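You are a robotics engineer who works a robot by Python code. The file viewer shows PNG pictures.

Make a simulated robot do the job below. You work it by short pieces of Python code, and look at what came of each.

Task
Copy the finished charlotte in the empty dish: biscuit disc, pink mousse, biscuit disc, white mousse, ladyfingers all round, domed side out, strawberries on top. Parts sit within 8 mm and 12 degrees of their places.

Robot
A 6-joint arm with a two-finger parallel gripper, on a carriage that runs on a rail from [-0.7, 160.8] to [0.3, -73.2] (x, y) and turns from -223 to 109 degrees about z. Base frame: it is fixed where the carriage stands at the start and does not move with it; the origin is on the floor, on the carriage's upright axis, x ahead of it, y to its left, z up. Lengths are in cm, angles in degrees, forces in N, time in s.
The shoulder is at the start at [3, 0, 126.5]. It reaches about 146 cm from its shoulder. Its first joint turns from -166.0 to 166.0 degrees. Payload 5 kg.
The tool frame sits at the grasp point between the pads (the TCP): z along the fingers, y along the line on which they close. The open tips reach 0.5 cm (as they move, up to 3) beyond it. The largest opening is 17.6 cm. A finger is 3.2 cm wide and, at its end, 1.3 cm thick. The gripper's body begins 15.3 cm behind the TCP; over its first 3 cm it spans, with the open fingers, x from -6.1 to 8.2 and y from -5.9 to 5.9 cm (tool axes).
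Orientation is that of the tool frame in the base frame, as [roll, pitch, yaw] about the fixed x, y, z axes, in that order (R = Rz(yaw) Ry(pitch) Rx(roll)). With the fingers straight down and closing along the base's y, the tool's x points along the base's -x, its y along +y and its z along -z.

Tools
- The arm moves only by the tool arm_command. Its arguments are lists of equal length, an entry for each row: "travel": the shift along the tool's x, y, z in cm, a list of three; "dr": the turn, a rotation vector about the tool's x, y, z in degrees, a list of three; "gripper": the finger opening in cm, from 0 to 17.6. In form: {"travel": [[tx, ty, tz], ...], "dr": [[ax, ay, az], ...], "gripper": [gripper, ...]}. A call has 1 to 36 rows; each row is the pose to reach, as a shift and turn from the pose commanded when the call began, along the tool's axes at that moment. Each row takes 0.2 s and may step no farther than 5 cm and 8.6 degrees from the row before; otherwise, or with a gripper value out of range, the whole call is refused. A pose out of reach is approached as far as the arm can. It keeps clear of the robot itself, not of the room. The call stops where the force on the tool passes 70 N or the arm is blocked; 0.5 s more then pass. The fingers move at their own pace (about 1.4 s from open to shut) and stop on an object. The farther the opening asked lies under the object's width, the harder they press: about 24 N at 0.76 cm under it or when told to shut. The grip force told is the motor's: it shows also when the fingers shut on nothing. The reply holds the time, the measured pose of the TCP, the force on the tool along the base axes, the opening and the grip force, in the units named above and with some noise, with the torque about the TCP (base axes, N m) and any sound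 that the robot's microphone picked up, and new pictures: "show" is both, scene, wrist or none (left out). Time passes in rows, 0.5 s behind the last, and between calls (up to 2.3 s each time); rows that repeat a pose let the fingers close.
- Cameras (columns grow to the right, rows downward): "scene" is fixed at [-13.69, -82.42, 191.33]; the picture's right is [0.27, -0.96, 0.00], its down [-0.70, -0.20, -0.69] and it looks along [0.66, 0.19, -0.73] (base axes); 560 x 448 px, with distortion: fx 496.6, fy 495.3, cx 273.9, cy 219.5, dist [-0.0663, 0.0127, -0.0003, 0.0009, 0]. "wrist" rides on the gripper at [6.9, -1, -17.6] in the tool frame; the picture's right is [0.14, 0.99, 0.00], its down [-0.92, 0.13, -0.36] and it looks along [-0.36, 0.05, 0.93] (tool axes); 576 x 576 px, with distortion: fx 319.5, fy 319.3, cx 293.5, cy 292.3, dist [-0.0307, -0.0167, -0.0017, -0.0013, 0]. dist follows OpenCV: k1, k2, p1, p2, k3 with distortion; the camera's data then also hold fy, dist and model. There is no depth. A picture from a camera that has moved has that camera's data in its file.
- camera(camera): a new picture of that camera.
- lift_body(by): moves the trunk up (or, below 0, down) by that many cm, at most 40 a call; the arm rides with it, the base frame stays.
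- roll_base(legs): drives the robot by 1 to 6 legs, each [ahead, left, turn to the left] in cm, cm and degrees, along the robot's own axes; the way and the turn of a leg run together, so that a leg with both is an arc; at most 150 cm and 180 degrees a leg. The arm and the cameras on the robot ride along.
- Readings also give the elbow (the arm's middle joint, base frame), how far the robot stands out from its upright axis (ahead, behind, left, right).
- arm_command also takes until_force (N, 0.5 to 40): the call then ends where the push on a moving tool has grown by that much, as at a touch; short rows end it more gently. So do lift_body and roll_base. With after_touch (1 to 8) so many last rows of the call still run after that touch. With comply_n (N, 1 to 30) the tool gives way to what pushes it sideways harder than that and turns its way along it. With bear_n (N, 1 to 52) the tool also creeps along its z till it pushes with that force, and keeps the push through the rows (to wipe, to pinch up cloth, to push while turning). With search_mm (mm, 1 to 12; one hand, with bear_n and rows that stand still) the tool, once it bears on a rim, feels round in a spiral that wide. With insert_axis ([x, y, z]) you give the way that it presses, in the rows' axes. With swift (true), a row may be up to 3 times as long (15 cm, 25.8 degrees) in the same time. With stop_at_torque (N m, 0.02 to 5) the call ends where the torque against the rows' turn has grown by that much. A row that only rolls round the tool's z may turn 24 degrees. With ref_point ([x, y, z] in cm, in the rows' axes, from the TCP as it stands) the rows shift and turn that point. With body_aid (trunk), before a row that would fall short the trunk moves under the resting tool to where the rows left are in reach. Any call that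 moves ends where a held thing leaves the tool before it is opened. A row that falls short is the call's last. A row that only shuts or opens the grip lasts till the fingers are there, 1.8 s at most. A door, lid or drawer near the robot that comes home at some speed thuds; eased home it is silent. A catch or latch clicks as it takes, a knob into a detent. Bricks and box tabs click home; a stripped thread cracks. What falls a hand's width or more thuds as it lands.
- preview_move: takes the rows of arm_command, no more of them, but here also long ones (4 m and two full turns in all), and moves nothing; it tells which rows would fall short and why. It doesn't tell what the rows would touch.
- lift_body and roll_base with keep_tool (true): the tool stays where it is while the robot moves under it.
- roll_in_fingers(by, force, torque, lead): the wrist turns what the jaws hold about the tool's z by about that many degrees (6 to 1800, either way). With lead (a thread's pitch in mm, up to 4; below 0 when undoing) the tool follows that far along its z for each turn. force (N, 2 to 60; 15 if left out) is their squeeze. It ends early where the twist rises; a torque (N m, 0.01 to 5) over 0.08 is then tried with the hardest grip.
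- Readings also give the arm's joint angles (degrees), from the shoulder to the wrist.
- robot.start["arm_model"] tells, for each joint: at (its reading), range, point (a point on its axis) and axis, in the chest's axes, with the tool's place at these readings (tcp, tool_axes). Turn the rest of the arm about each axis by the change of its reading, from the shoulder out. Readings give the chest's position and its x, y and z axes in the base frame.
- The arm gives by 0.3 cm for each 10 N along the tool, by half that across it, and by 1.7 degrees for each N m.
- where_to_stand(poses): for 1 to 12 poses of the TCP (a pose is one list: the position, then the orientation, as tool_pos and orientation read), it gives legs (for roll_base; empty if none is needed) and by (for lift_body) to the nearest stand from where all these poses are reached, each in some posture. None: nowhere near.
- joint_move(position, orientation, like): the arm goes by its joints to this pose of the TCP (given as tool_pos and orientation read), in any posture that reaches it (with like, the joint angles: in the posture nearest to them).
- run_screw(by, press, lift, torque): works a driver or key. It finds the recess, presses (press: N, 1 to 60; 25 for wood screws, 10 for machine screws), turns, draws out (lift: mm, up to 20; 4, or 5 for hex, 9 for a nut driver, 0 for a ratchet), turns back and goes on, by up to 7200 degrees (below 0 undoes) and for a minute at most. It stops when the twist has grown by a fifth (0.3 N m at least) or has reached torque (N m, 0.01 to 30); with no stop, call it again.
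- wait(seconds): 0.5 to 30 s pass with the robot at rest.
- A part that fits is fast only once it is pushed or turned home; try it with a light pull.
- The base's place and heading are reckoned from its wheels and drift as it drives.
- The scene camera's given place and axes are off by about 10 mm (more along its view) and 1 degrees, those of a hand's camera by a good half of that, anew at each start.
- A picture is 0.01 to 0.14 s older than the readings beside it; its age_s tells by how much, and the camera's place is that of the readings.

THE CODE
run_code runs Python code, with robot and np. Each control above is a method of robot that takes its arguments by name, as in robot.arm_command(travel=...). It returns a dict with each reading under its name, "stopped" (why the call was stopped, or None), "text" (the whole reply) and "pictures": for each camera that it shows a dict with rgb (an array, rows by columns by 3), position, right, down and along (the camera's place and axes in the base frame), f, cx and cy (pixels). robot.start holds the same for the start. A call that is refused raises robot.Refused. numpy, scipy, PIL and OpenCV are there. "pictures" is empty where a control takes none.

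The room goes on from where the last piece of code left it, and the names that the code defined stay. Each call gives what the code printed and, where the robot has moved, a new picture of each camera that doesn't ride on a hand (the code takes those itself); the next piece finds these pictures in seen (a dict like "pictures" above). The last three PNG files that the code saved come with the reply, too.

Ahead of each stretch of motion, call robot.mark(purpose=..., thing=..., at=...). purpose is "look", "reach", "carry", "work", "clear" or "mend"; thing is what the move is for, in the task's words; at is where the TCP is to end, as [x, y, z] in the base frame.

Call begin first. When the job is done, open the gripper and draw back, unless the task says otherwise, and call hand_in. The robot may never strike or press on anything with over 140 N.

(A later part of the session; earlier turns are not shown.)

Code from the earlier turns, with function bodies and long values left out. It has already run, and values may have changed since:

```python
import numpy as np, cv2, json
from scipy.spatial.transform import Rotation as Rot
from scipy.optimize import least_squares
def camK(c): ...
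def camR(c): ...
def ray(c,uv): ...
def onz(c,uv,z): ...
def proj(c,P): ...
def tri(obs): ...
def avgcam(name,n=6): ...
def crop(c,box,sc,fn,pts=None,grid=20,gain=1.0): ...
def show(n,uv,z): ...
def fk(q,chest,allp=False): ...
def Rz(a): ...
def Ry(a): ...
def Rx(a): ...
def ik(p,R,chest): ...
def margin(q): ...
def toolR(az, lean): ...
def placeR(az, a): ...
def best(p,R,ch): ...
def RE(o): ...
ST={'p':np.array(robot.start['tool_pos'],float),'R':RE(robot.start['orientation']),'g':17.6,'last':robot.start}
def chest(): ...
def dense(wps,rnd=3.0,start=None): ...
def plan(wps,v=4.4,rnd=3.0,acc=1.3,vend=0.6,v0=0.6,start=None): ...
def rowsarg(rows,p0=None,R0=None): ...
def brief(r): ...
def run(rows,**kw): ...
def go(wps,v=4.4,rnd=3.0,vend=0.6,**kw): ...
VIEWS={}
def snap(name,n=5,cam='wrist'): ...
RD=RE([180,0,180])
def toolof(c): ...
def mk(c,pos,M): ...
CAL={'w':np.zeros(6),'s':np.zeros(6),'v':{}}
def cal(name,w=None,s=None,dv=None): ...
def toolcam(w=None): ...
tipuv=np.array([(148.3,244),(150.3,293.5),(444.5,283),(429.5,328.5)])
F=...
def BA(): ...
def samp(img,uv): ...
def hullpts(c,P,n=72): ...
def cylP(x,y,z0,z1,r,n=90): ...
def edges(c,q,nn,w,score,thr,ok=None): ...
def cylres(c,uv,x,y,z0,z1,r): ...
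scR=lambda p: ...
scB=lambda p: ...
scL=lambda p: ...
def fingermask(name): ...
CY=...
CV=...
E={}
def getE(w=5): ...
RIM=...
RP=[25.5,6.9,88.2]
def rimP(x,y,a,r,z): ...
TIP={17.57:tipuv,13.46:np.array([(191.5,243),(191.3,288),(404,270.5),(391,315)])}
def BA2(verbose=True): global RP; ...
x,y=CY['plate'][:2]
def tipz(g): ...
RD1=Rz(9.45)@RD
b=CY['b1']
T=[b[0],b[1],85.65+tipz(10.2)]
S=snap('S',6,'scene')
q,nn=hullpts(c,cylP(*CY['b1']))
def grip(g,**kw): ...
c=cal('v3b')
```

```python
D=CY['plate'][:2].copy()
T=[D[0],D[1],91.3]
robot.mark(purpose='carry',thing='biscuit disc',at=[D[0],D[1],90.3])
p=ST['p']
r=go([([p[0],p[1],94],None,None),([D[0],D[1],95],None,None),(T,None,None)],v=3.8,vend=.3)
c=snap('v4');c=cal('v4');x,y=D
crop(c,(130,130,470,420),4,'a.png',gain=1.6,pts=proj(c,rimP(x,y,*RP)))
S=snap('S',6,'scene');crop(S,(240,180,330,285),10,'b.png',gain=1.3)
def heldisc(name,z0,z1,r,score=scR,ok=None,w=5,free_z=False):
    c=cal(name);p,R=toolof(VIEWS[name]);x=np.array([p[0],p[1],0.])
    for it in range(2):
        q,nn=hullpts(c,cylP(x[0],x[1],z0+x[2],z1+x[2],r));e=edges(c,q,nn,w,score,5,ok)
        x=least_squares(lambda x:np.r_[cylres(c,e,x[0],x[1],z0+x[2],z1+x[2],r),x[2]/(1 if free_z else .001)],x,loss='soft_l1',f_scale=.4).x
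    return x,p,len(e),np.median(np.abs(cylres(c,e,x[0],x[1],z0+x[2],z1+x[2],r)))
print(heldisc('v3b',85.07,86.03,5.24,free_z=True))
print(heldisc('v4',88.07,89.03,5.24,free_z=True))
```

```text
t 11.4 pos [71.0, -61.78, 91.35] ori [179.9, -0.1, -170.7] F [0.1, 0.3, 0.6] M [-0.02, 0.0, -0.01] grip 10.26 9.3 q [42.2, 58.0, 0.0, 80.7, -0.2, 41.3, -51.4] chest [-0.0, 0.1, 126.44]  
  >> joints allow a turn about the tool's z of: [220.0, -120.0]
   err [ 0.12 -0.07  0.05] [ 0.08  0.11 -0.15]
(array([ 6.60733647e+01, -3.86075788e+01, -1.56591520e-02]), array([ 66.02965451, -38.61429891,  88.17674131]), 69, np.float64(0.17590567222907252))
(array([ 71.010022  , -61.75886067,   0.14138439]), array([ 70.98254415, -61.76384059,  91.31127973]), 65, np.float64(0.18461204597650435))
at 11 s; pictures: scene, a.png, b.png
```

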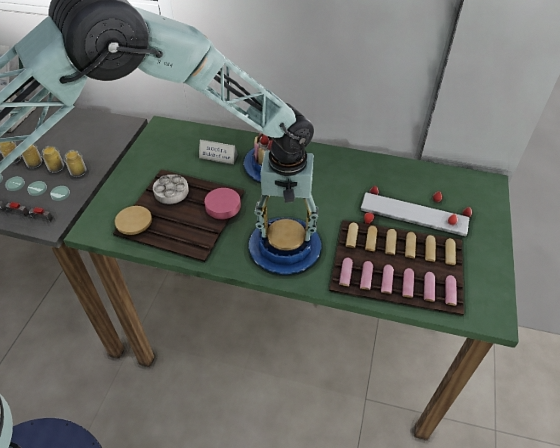

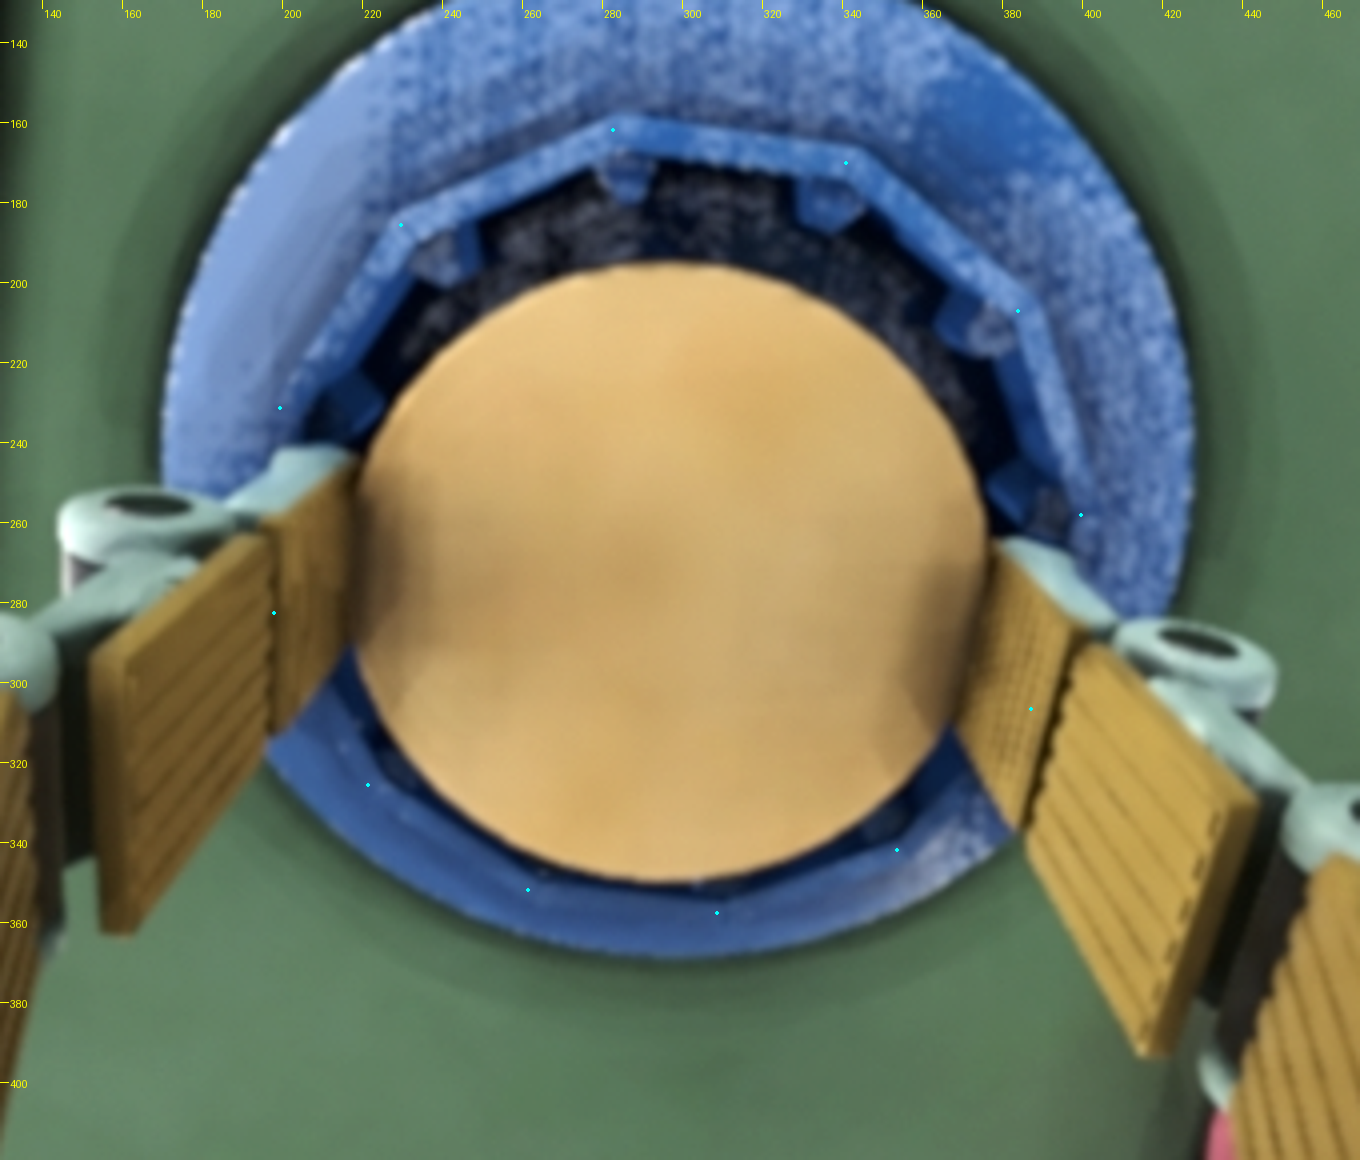

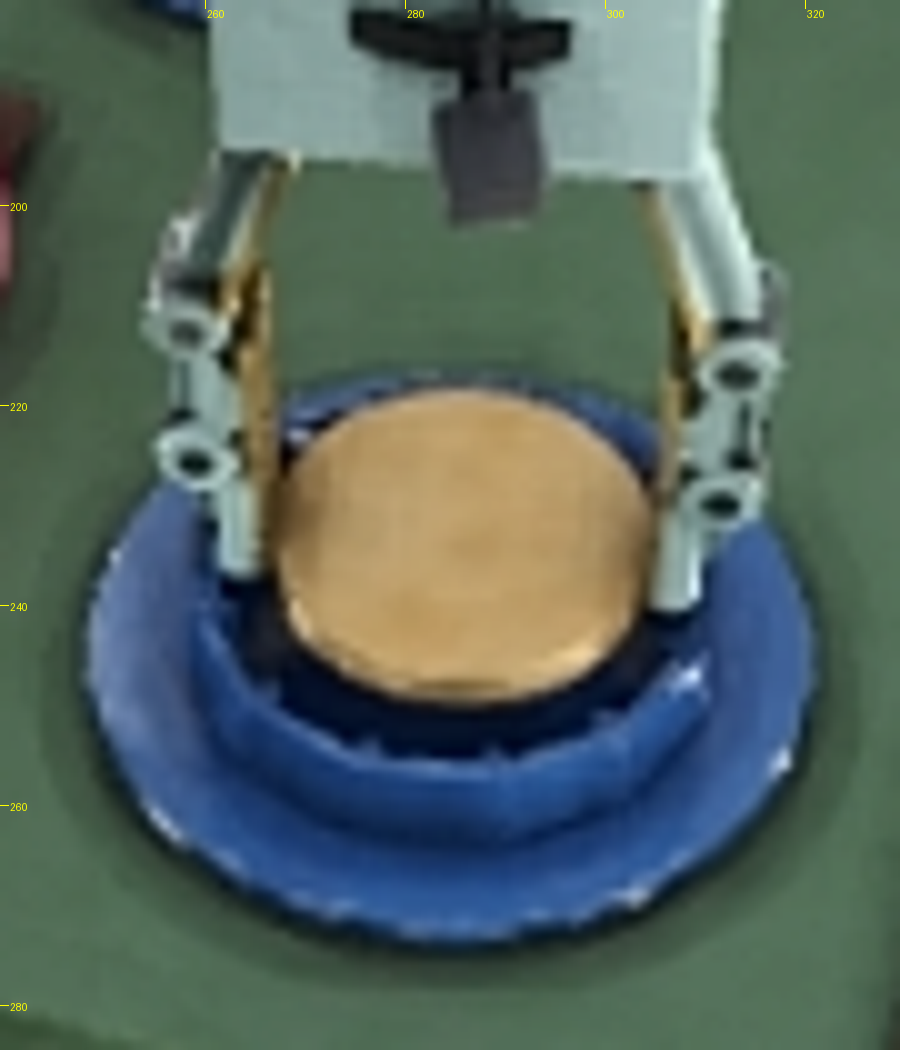

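```python
for i in range(4):
    rr=robot.camera(camera='wrist');cc=rr['pictures']['wrist'];print(toolof(cc)[0].round(2),cc['age_s'],rr['taken'])
c=snap('v4');print(toolof(c)[0])
for v in('v1','v2','v3','v3b','v4'):print(v,toolof(VIEWS[v])[0].round(2))
CV['plate'].append('v4');c=cal('v4');q,nn=hullpts(c,cylP(*CY['plate']),120)
E['plate','v4']=edges(c,q,nn,4,scB,5,lambda a:not((a[0]<210 and 245<a[1]<320)or(a[0]>375 and 280<a[1]<345)))
RIM['v4']=[(230,185),(283.5,162),(343,169.5),(386,207)]
BA2(False)
print(heldisc('v4',88.2,89.2,CY['b1'][4],free_z=True))
c=cal('v4');x,y=CY['plate'][:2]
crop(c,(130,100,470,420),4,'a.png',gain=1.6,pts=np.r_[proj(c,rimP(x,y,*RP)),E['plate','v4']])
```

```text
[ 70.98 -61.76  91.31] 0.027 
[ 70.98 -61.76  91.31] 0.027 
[ 70.98 -61.76  91.31] 0.027 
[ 70.98 -61.76  91.31] 0.027 
[ 70.98254415 -61.76384059  91.31127973]
v1 [ 72.03 -58.02 104.08]
v2 [ 66.53 -43.96  99.02]
v3 [ 66.03 -38.62  88.17]
v3b [ 66.03 -38.61  88.18]
v4 [ 70.98 -61.76  91.31]
plate [ 70.85 -61.66  84.48  84.68  10.04] [('S0', 0.15), ('v1', 0.12), ('v2', 0.13), ('v4', 0.11)]
b1 [ 66.03 -38.5   85.12  86.09   5.23] [('S0', 0.13), ('v1', 0.1), ('v2', 0.13), ('v3', 0.12)]
b2 [ 66.92 -17.42  85.09  86.18   5.17] [('S0', 0.11), ('v2', 0.1)]
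pink [ 79.59 -40.37  85.16  87.69   5.23] [('S0', 0.14), ('v1', 0.07), ('v2', 0.08)]
white [ 81.17 -23.1   85.12  87.56   5.23] [('S0', 0.13), ('v2', 0.15)]
mplate [103.36 -49.7   84.49  84.7   10.05] [('S0', 0.19), ('v1', 0.15), ('v2', 0.27)]
w [-0.41  0.21  0.1   0.65  0.18  0.29] s [-0.95  0.17 -0.15 -0.36  0.98 -0.24] tip {17.57: np.float64(0.47), 13.46: np.float64(1.99), 12.05: np.float64(2.4)} rim [24.47  7.13 87.51] 77.5593653330058 [-0.    0.   -0.    0.    0.01  0.01  0.01  0.01 -0.06  0.    0.03 -0.04
 -0.01  0.03 -0.01  0.02 -0.03  0.03 -0.01 -0.01  0.04  0.    0.    0.
  0.01 -0.05  0.02 -0.02 -0.01 -0.  ]
(array([ 7.10095300e+01, -6.18147402e+01,  2.30366362e-02]), array([ 70.98254415, -61.76384059,  91.31127973]), 66, np.float64(0.2034349469757537))
at 11 s; pictures: a.png
```

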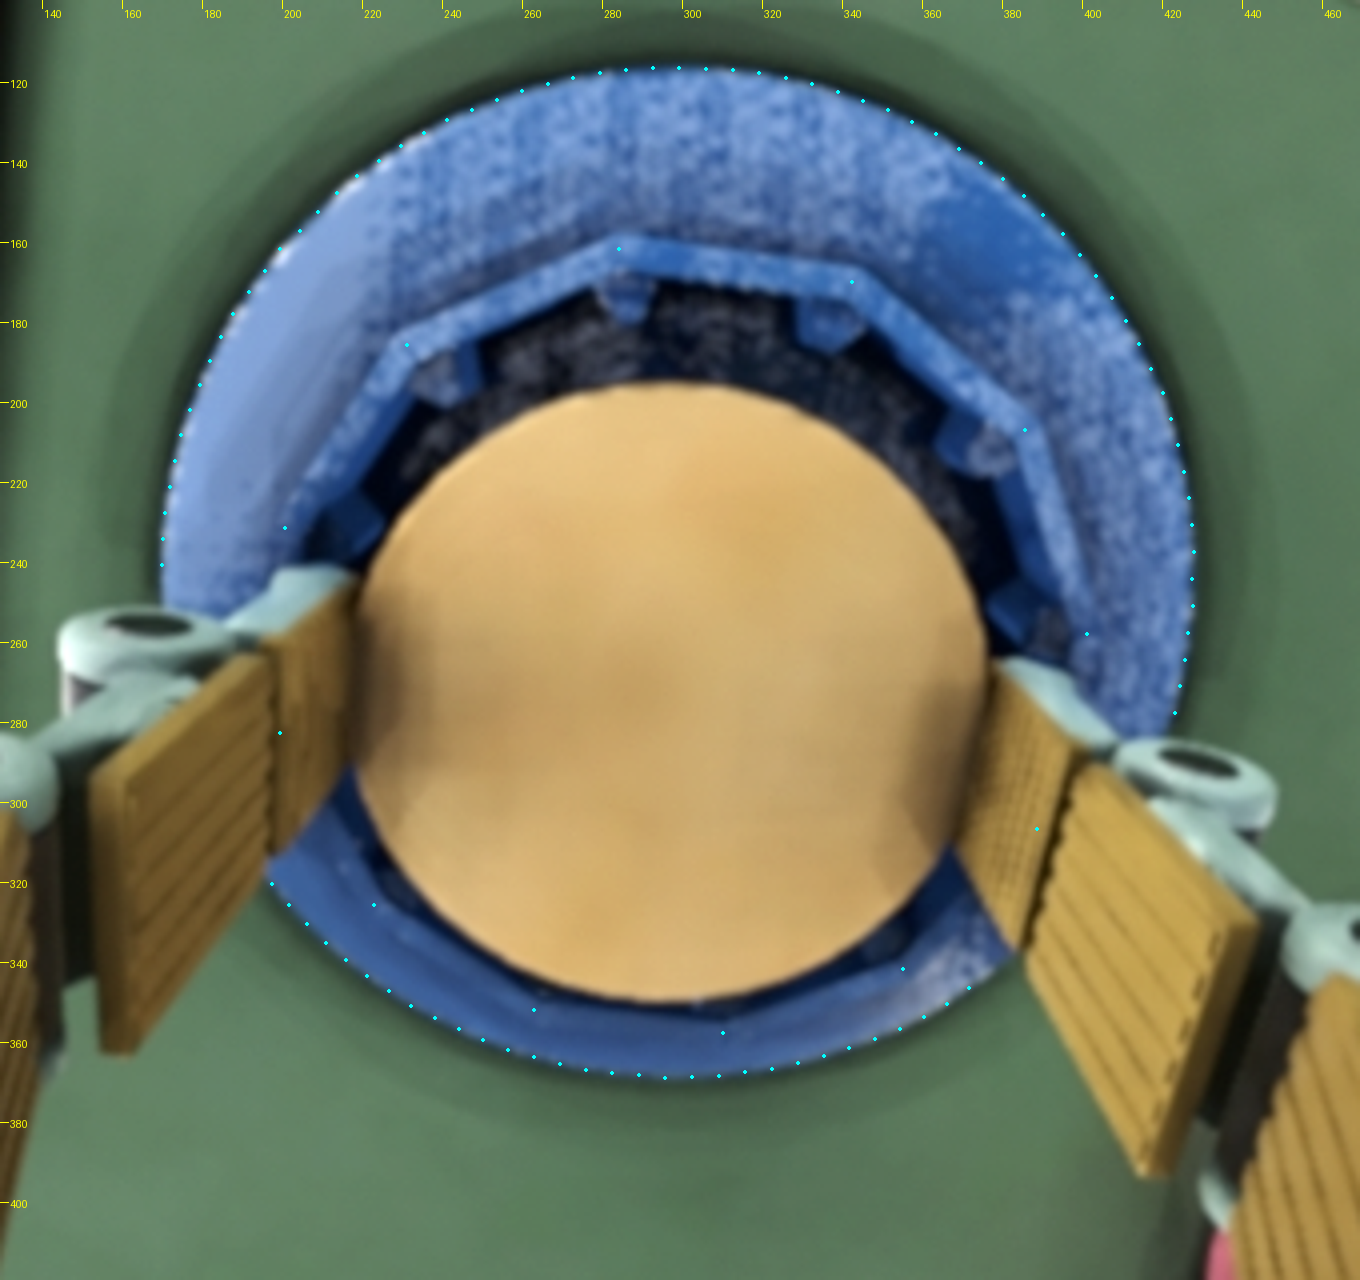

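```python
p=ST['p']+[-0.16,0.15,0];p[2]=90.3
r=go([(p,None,None)],v=.5,vend=.3,until_force=5,show='wrist')
print(toolof(r['pictures']['wrist'])[0].round(2),Rot.from_matrix(toolof(r['pictures']['wrist'])[1]).as_euler('xyz',degrees=True).round(2))
c=snap('v5');print(heldisc('v5',87.2,88.2,CY['b1'][4],free_z=True))
def fitplate(name,ok=None):
    c=cal(name);P=CY['plate'];q,nn=hullpts(c,cylP(*P),120);e=edges(c,q,nn,5,scB,5,ok)
    x=least_squares(lambda x:cylres(c,e,x[0],x[1],P[2]+x[2],P[3]+x[2],P[4]),[P[0],P[1],0],loss='cauchy',f_scale=.4).x
    return x,len(e),np.median(np.abs(cylres(c,e,x[0],x[1],P[2]+x[2],P[3]+x[2],P[4])))
okD=lambda a:not((a[0]<210 and 245<a[1]<330)or(a[0]>375 and 275<a[1]<350))
print(fitplate('v5',okD))
```

```text
t 12.8 pos [70.84, -61.55, 90.42] ori [179.9, -0.1, -170.7] F [-0.4, -0.1, -0.9] M [0.02, 0.02, 0.0] grip 10.26 9.3 q [42.3, 58.5, 0.0, 81.1, -0.1, 40.5, -51.4] chest [0.01, 0.09, 126.44] STOP stopped in row 3: the force on the tool changed by as much as was asked; the commanded pose now lies on the row's line, as far along as the tool got
  >> joints allow a turn about the tool's z of: [220.0, -120.0]
  >> stopped in row 3: the force on the tool changed by as much as was asked; the commanded pose now lies on the row's line, as far along as the tool got
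[ 70.7  -61.61  90.21] [ 1.7988e+02 -1.2000e-01 -1.7078e+02]
(array([ 70.72760341, -61.59203756,  -0.10799126]), array([ 70.70072095, -61.60667993,  90.20774466]), 67, np.float64(0.1902066875669332))
(array([ 70.78286053, -61.604575  ,  -0.14036039]), 93, np.float64(0.08107288459303726))
at 13 s; pictures: scene
```

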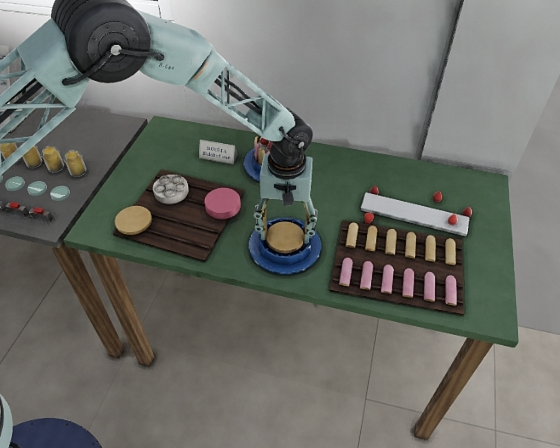

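```python
ST['p']=p.copy();ST['p'][2]=90.35;ST['R']=RD1;ST['g']=9.95
robot.mark(purpose='clear',thing='biscuit disc',at=ST['p'].tolist())
r=grip(11.6)
c=snap('v6');print(heldisc('v6',84.6,85.7,CY['b1'][4],free_z=True,w=8));print(fitplate('v6',okD))
crop(c,(130,100,470,420),4,'a.png',gain=1.6)
```

```text
t 13.6 pos [70.85, -61.54, 90.42] ori [179.9, -0.1, -170.7] F [0.5, -0.5, -1.1] M [0.01, 0.02, 0.01] grip 11.64 0.0 q [42.3, 58.5, 0.0, 81.1, -0.1, 40.5, -51.4] chest [0.01, 0.09, 126.44]  
  >> mean force: [0.13, -0.03, -0.07]
  >> joints allow a turn about the tool's z of: [220.0, -120.0]
   err [0.13 0.02 0.07] [ 0.08  0.11 -0.15]
(array([ 7.07754306e+01, -6.15623548e+01, -5.61433120e-02]), array([ 70.70077291, -61.59534558,  90.20792935]), 72, np.float64(0.16314734006701778))
(array([ 70.7793022 , -61.60060377,  -0.13122972]), 93, np.float64(0.0910395591886716))
at 14 s; pictures: scene, a.png
```

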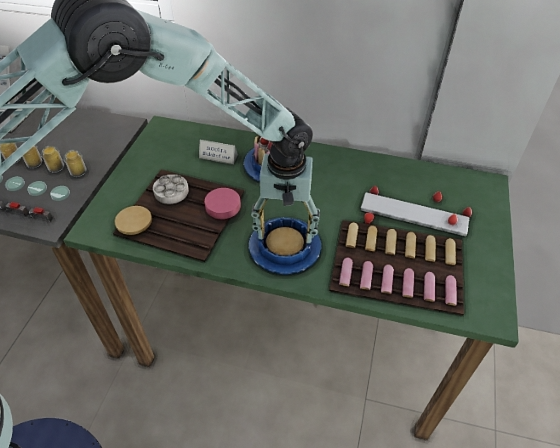

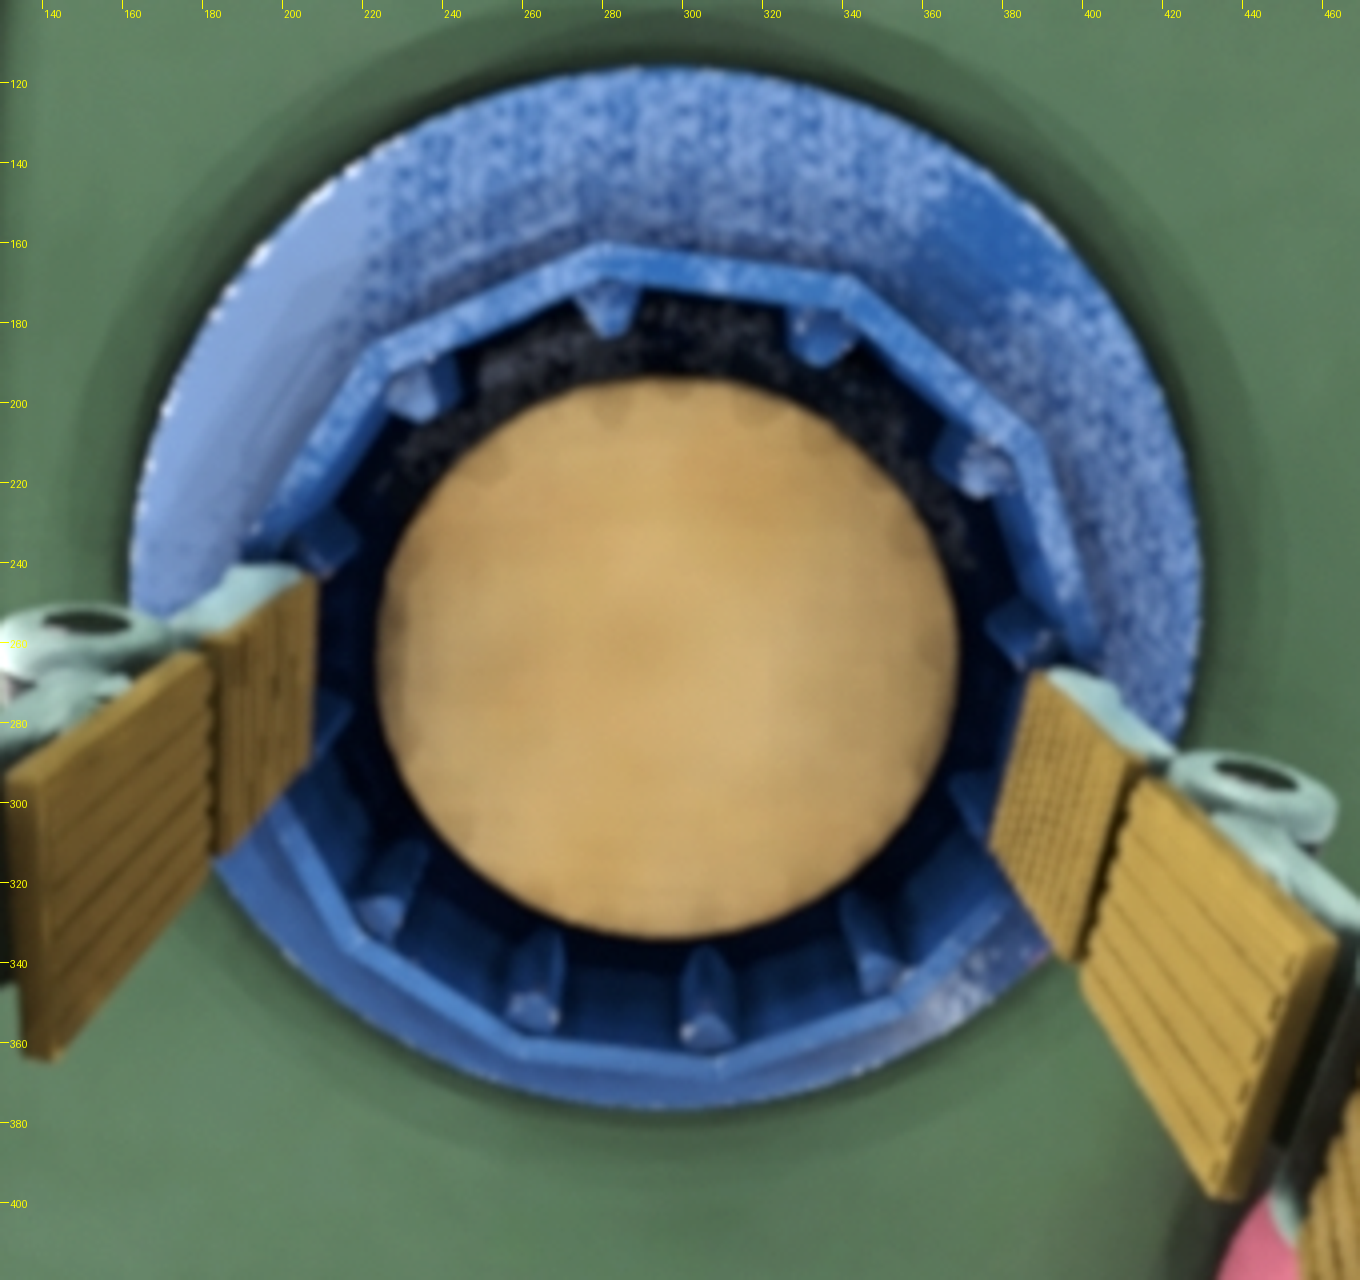

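```python
b=CY['pink'];T=[b[0],b[1],89.65];p=ST['p']
robot.mark(purpose='reach',thing='pink mousse',at=T)
r=go([([p[0],p[1],94.5],RD1,12.0),([b[0],b[1],95],RD1,12.2),(T,RD1,12.0)],vend=.3)
c=snap('v7');print(heldisc('v7',b[2],b[3],b[4],free_z=True),b)
crop(c,(0,100,576,520),3,'a.png',gain=1.4,pts=proj(cal('v7'),cylP(*b,n=36)))
```

```text
t 16.0 pos [79.68, -40.37, 89.74] ori [-180.0, -0.1, -170.5] F [0.4, -0.4, -0.1] M [0.0, 0.01, -0.01] grip 12.03 0.0 q [27.8, 55.9, 0.0, 89.5, -0.1, 34.7, -37.1] chest [-0.0, 0.1, 126.44]  
  >> joints allow a turn about the tool's z of: [210.0, -130.0]
   err [ 0.09 -0.    0.09] [-0.02  0.1   0.05]
(array([ 79.57552093, -40.30502501,   0.08704674]), array([ 79.67868817, -40.34933416,  89.73664288]), 72, np.float64(0.14891229711898957)) [ 79.58768371 -40.36797272  85.15563766  87.6935243    5.23087328]
at 16 s; pictures: scene, a.png
```

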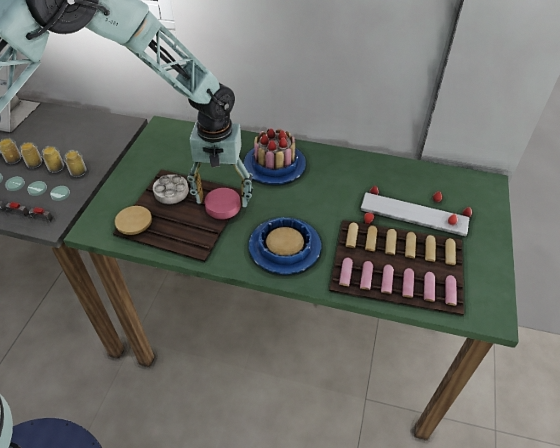

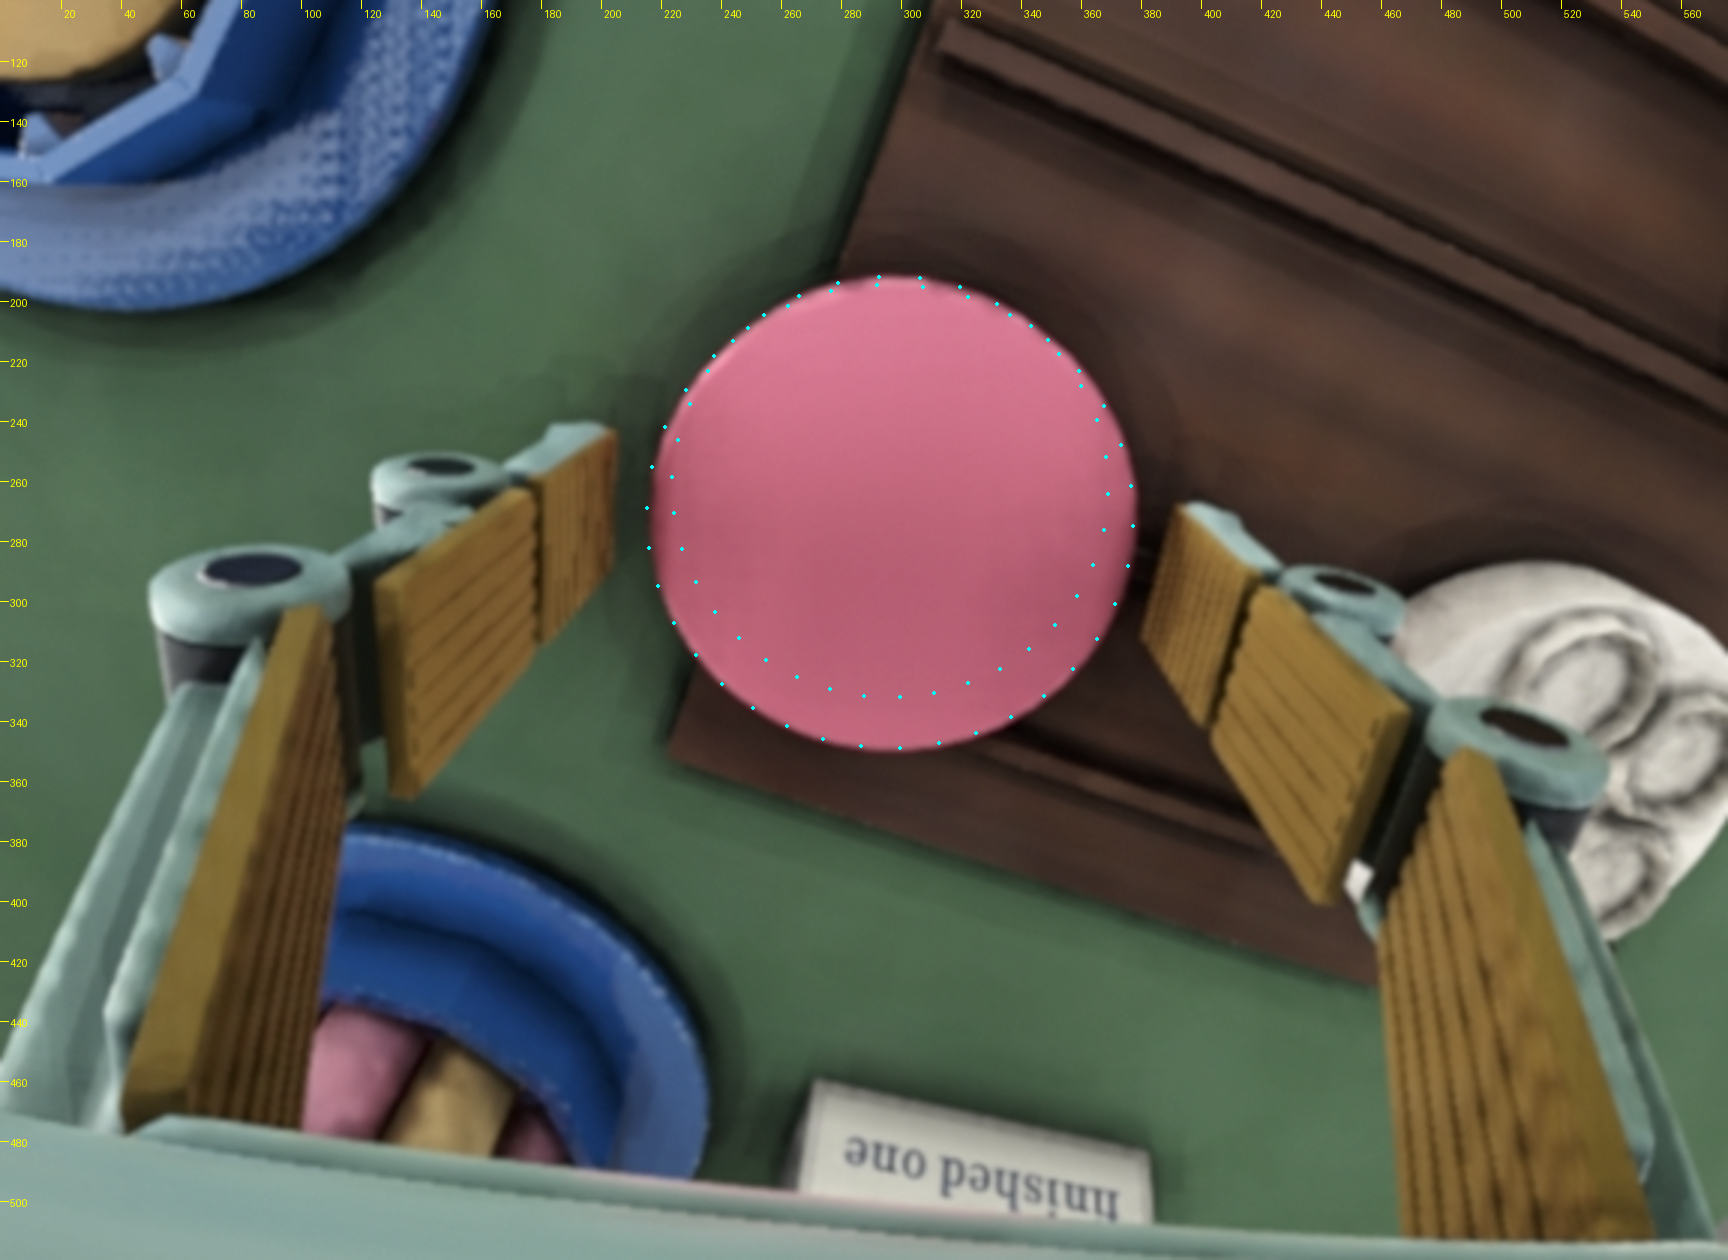

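```python
r=grip(9.9)
p=ST['p'];T=[70.82,-61.58,91.3]
robot.mark(purpose='carry',thing='pink mousse',at=[T[0],T[1],90.45])
r=go([([p[0],p[1],96],None,None),([T[0],T[1],96.5],None,None),(T,None,None)],v=3.6,vend=.3)
c=snap('v8');print(heldisc('v8',86.85,89.39,b[4],free_z=True));print(fitplate('v8',okD))
crop(c,(130,100,470,420),3,'a.png',gain=1.5)
```

```text
t 16.9 pos [79.68, -40.39, 89.69] ori [-180.0, -0.1, -170.5] F [-0.1, 0.2, 0.1] M [0.01, 0.02, 0.0] grip 10.26 9.3 q [27.8, 55.9, 0.0, 89.5, -0.1, 34.7, -37.2] chest [0.01, 0.09, 126.44]  
  >> mean force: [-0.23, -0.03, -0.44]
  >> joints allow a turn about the tool's z of: [210.0, -130.0]
   err [ 0.09 -0.02  0.04] [-0.02  0.1   0.05]
t 19.9 pos [70.8, -61.64, 91.34] ori [-180.0, 0.0, -170.5] F [0.2, -0.3, -1.4] M [0.0, 0.03, 0.01] grip 10.26 9.0 q [42.2, 57.9, 0.0, 81.1, -0.1, 41.0, -51.6] chest [0.02, 0.08, 126.44]  
  >> joints allow a turn about the tool's z of: [220.0, -120.0]
   err [-0.02 -0.06  0.04] [-0.   -0.    0.05]
(array([ 70.75097268, -61.67110926,   0.11087863]), array([ 70.87126862, -61.64955953,  91.37256138]), 69, np.float64(0.20818589099653587))
(array([ 7.08386361e+01, -6.16552845e+01,  3.42404913e-02]), 93, np.float64(0.09135073236748668))
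at 20 s; pictures: scene, a.png
```

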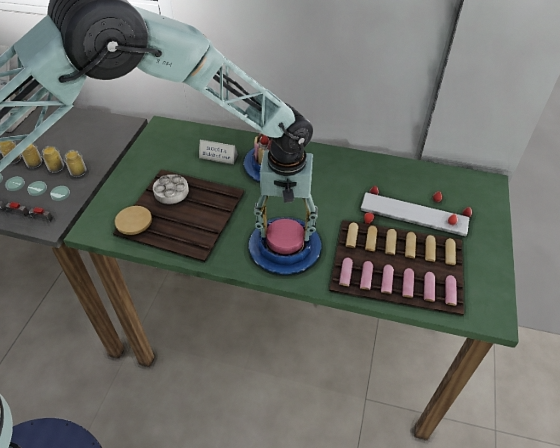

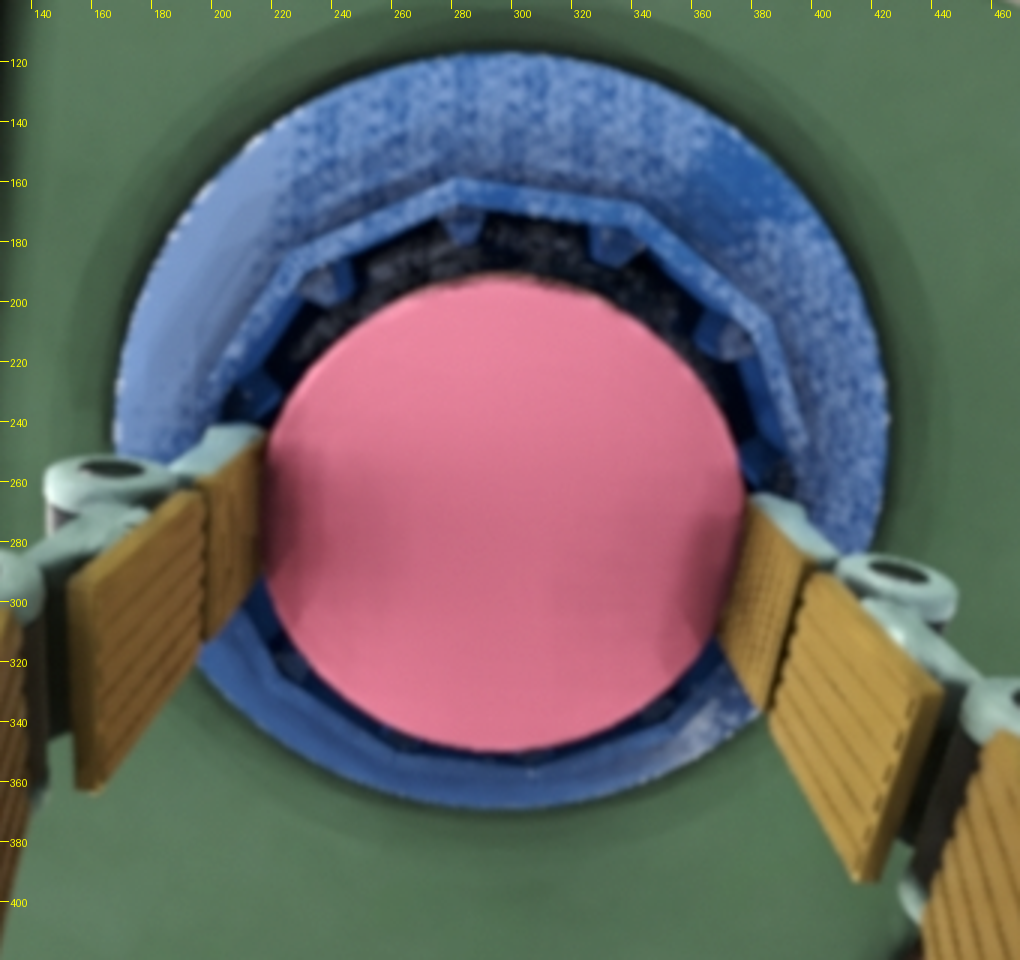

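```python
p=ST['p']+[0.08,0.01,0];p[2]=90.42
r=go([(p,None,None)],v=.5,vend=.3)
robot.mark(purpose='clear',thing='pink mousse',at=p.tolist())
r=grip(11.6)
c=snap('v9');print(heldisc('v9',85.75,88.28,b[4],free_z=True));print(fitplate('v9',okD))
b=CY['b2'];T=[b[0],b[1],88.2]
robot.mark(purpose='reach',thing='biscuit disc',at=T)
r=go([([p[0],p[1],95],RD1,12.0),([b[0],b[1],94.5],RD1,12.2),(T,RD1,12.0)],vend=.3)
c=snap('v10');print(heldisc('v10',b[2],b[3],5.23,free_z=True),b)
crop(c,(0,100,576,520),3,'a.png',gain=1.2,pts=proj(cal('v10'),cylP(*b,n=36)))
```

```text
t 20.8 pos [70.99, -61.66, 90.56] ori [-180.0, -0.1, -170.5] F [-1.0, -0.2, -0.2] M [0.01, -0.01, 0.0] grip 10.26 9.0 q [42.2, 58.4, 0.0, 80.9, -0.1, 40.7, -51.6] chest [0.01, 0.09, 126.44]  
  >> joints allow a turn about the tool's z of: [220.0, -120.0]
   err [ 0.09 -0.09  0.14] [-0.02  0.1   0.05]
t 21.4 pos [70.86, -61.69, 90.42] ori [-180.0, -0.1, -170.5] F [0.1, -0.1, 0.1] M [0.0, -0.02, 0.02] grip 11.65 0.1 q [42.2, 58.5, 0.0, 80.9, -0.1, 40.7, -51.7] chest [-0.0, 0.09, 126.44]  
  >> mean force: [0.08, -0.08, 0.78]
  >> joints allow a turn about the tool's z of: [220.0, -120.0]
   err [-0.04 -0.12  0.  ] [-0.02  0.1   0.05]
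(array([ 70.74258151, -61.71031398,   0.32641746]), array([ 70.85523751, -61.6946977 ,  90.36971054]), 72, np.float64(0.15735939784873731))
(array([ 7.08224617e+01, -6.16698796e+01, -6.85503837e-02]), 94, np.float64(0.09160846929233563))
t 25.0 pos [66.96, -17.36, 88.22] ori [-179.8, -0.2, -170.7] F [-0.3, -0.6, 0.4] M [0.02, -0.02, 0.02] grip 11.96 0.0 q [15.1, 48.2, 0.0, 118.8, -1.2, 13.1, -23.3] chest [-0.0, 0.09, 126.44]  
  >> joints allow a turn about the tool's z of: [200.0, -150.0]
   err [0.04 0.06 0.02] [-0.23  0.16 -0.15]
(array([ 6.70670259e+01, -1.74028698e+01, -5.02968265e-02]), array([ 66.96150653, -17.35181649,  88.14374608]), 72, np.float64(0.15602234987559682)) [ 66.92476982 -17.41524438  85.08622182  86.18166016   5.16604877]
at 25 s; pictures: scene, a.png
```

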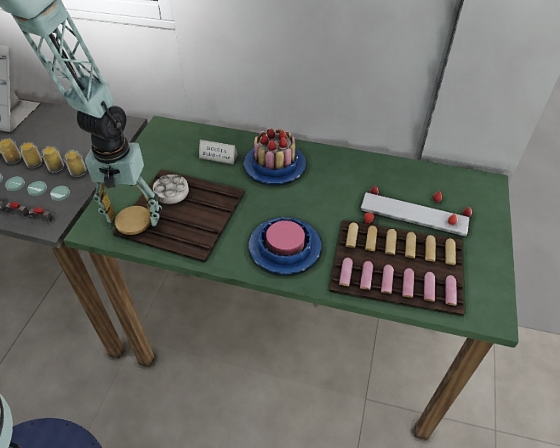

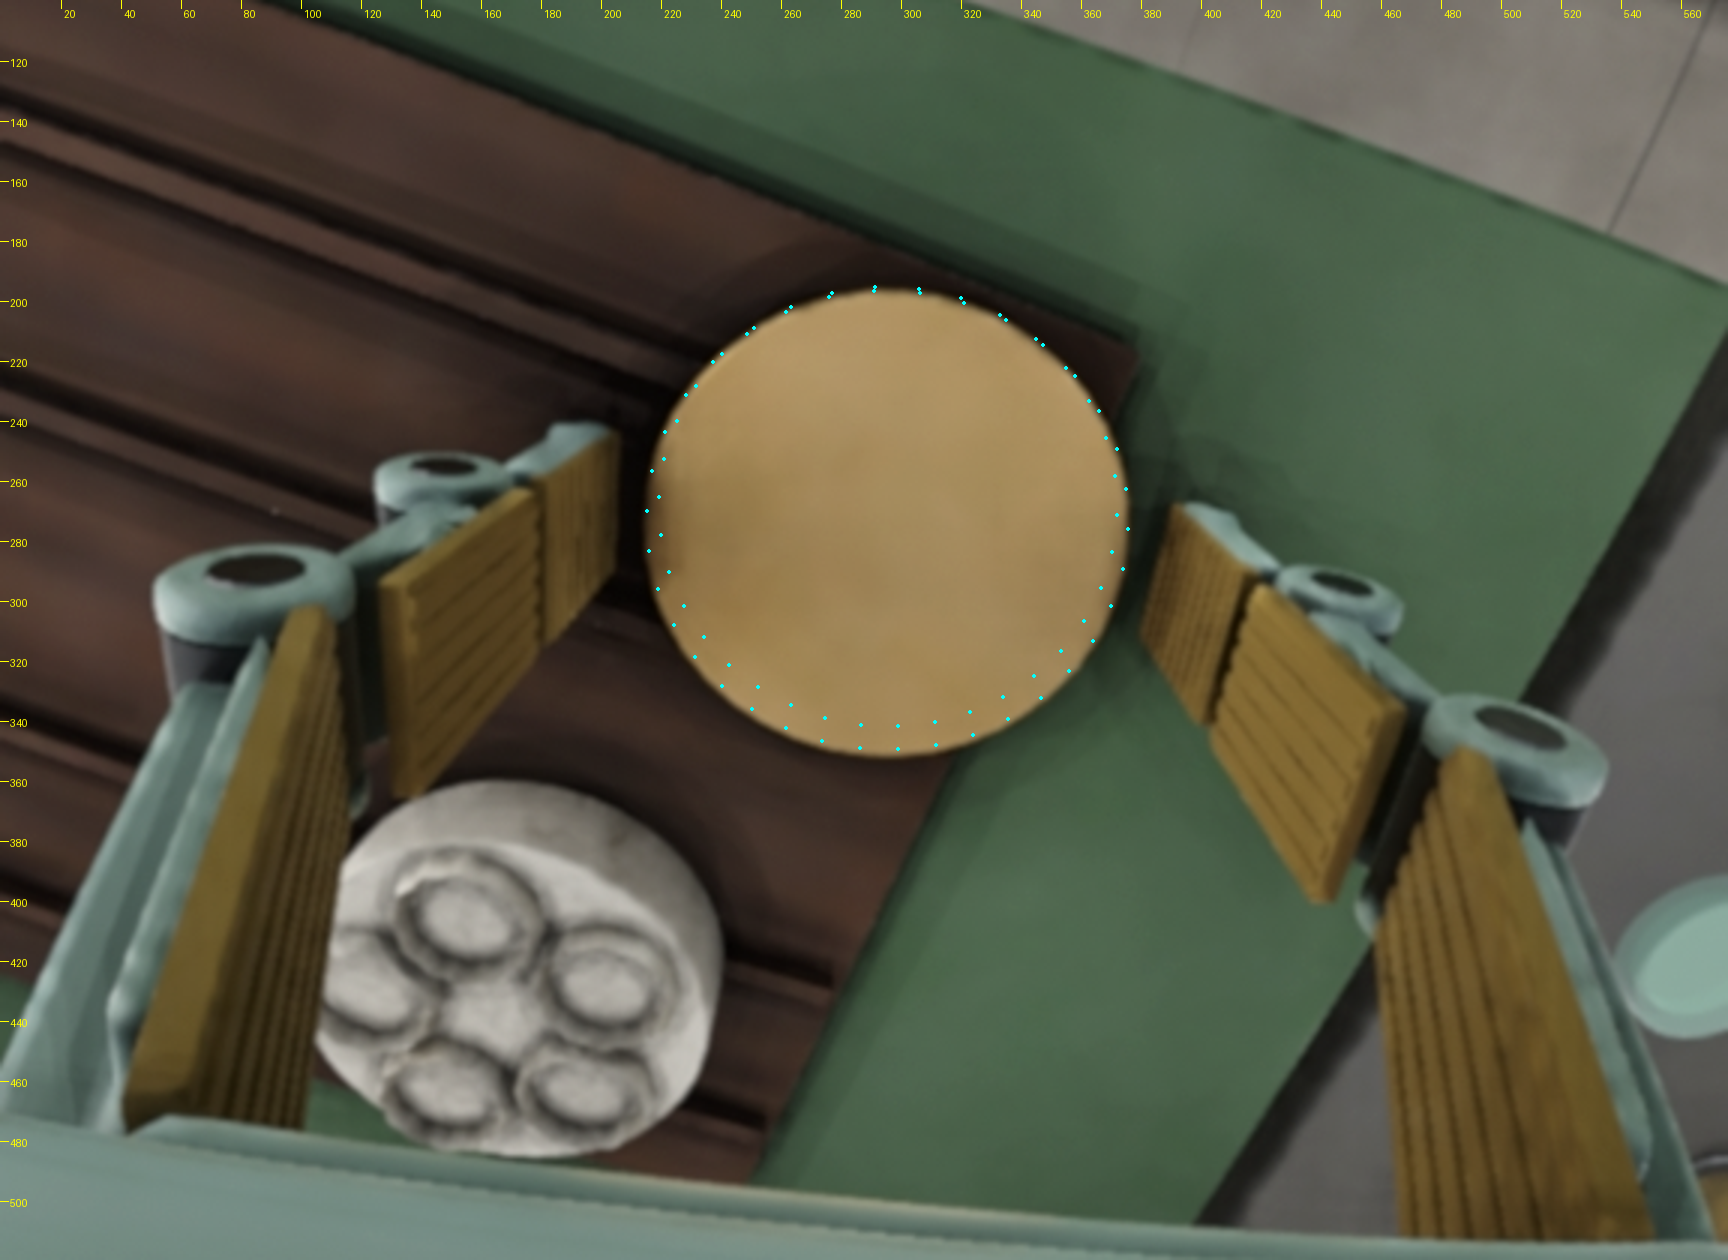

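```python
r=grip(9.9)
p=ST['p'];T=[70.76,-61.57,92.3]
robot.mark(purpose='carry',thing='biscuit disc',at=[T[0],T[1],91.6])
r=go([([p[0],p[1],95],None,None),([T[0],T[1],96.5],None,None),(T,None,None)],v=4,vend=.3)
c=snap('v11');print(heldisc('v11',89.25,90.3,5.23,free_z=True));print(fitplate('v11',okD))
crop(c,(130,100,470,420),3,'a.png',gain=1.5)
```

```text
t 25.8 pos [66.99, -17.39, 88.2] ori [-179.8, -0.2, -170.7] F [0.1, 0.3, 0.2] M [0.03, 0.03, 0.02] grip 10.39 11.7 q [15.1, 48.3, 0.0, 118.8, -1.0, 13.1, -23.4] chest [0.01, 0.09, 126.44]  
  >> mean force: [0.05, -0.04, 0.41]
  >> joints allow a turn about the tool's z of: [200.0, -150.0]
   err [0.07 0.03 0.  ] [-0.23  0.16 -0.15]
t 29.5 pos [70.78, -61.79, 92.46] ori [179.9, 0.1, -170.6] F [0.0, 0.1, -0.1] M [-0.01, -0.05, 0.0] grip 10.39 11.6 q [42.4, 57.2, 0.0, 81.1, 0.1, 41.6, -51.9] chest [-0.01, 0.1, 126.44]  
  >> joints allow a turn about the tool's z of: [220.0, -120.0]
   err [ 0.02 -0.22  0.16] [ 0.12 -0.08 -0.05]
(array([ 70.7803319 , -61.75496438,   0.2422139 ]), array([ 70.77951348, -61.74017019,  92.41752375]), 67, np.float64(0.3929313059872234))
(array([ 7.08496313e+01, -6.16194936e+01,  2.14648574e-02]), 93, np.float64(0.07990612268991726))
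at 29 s; pictures: scene, a.png
```

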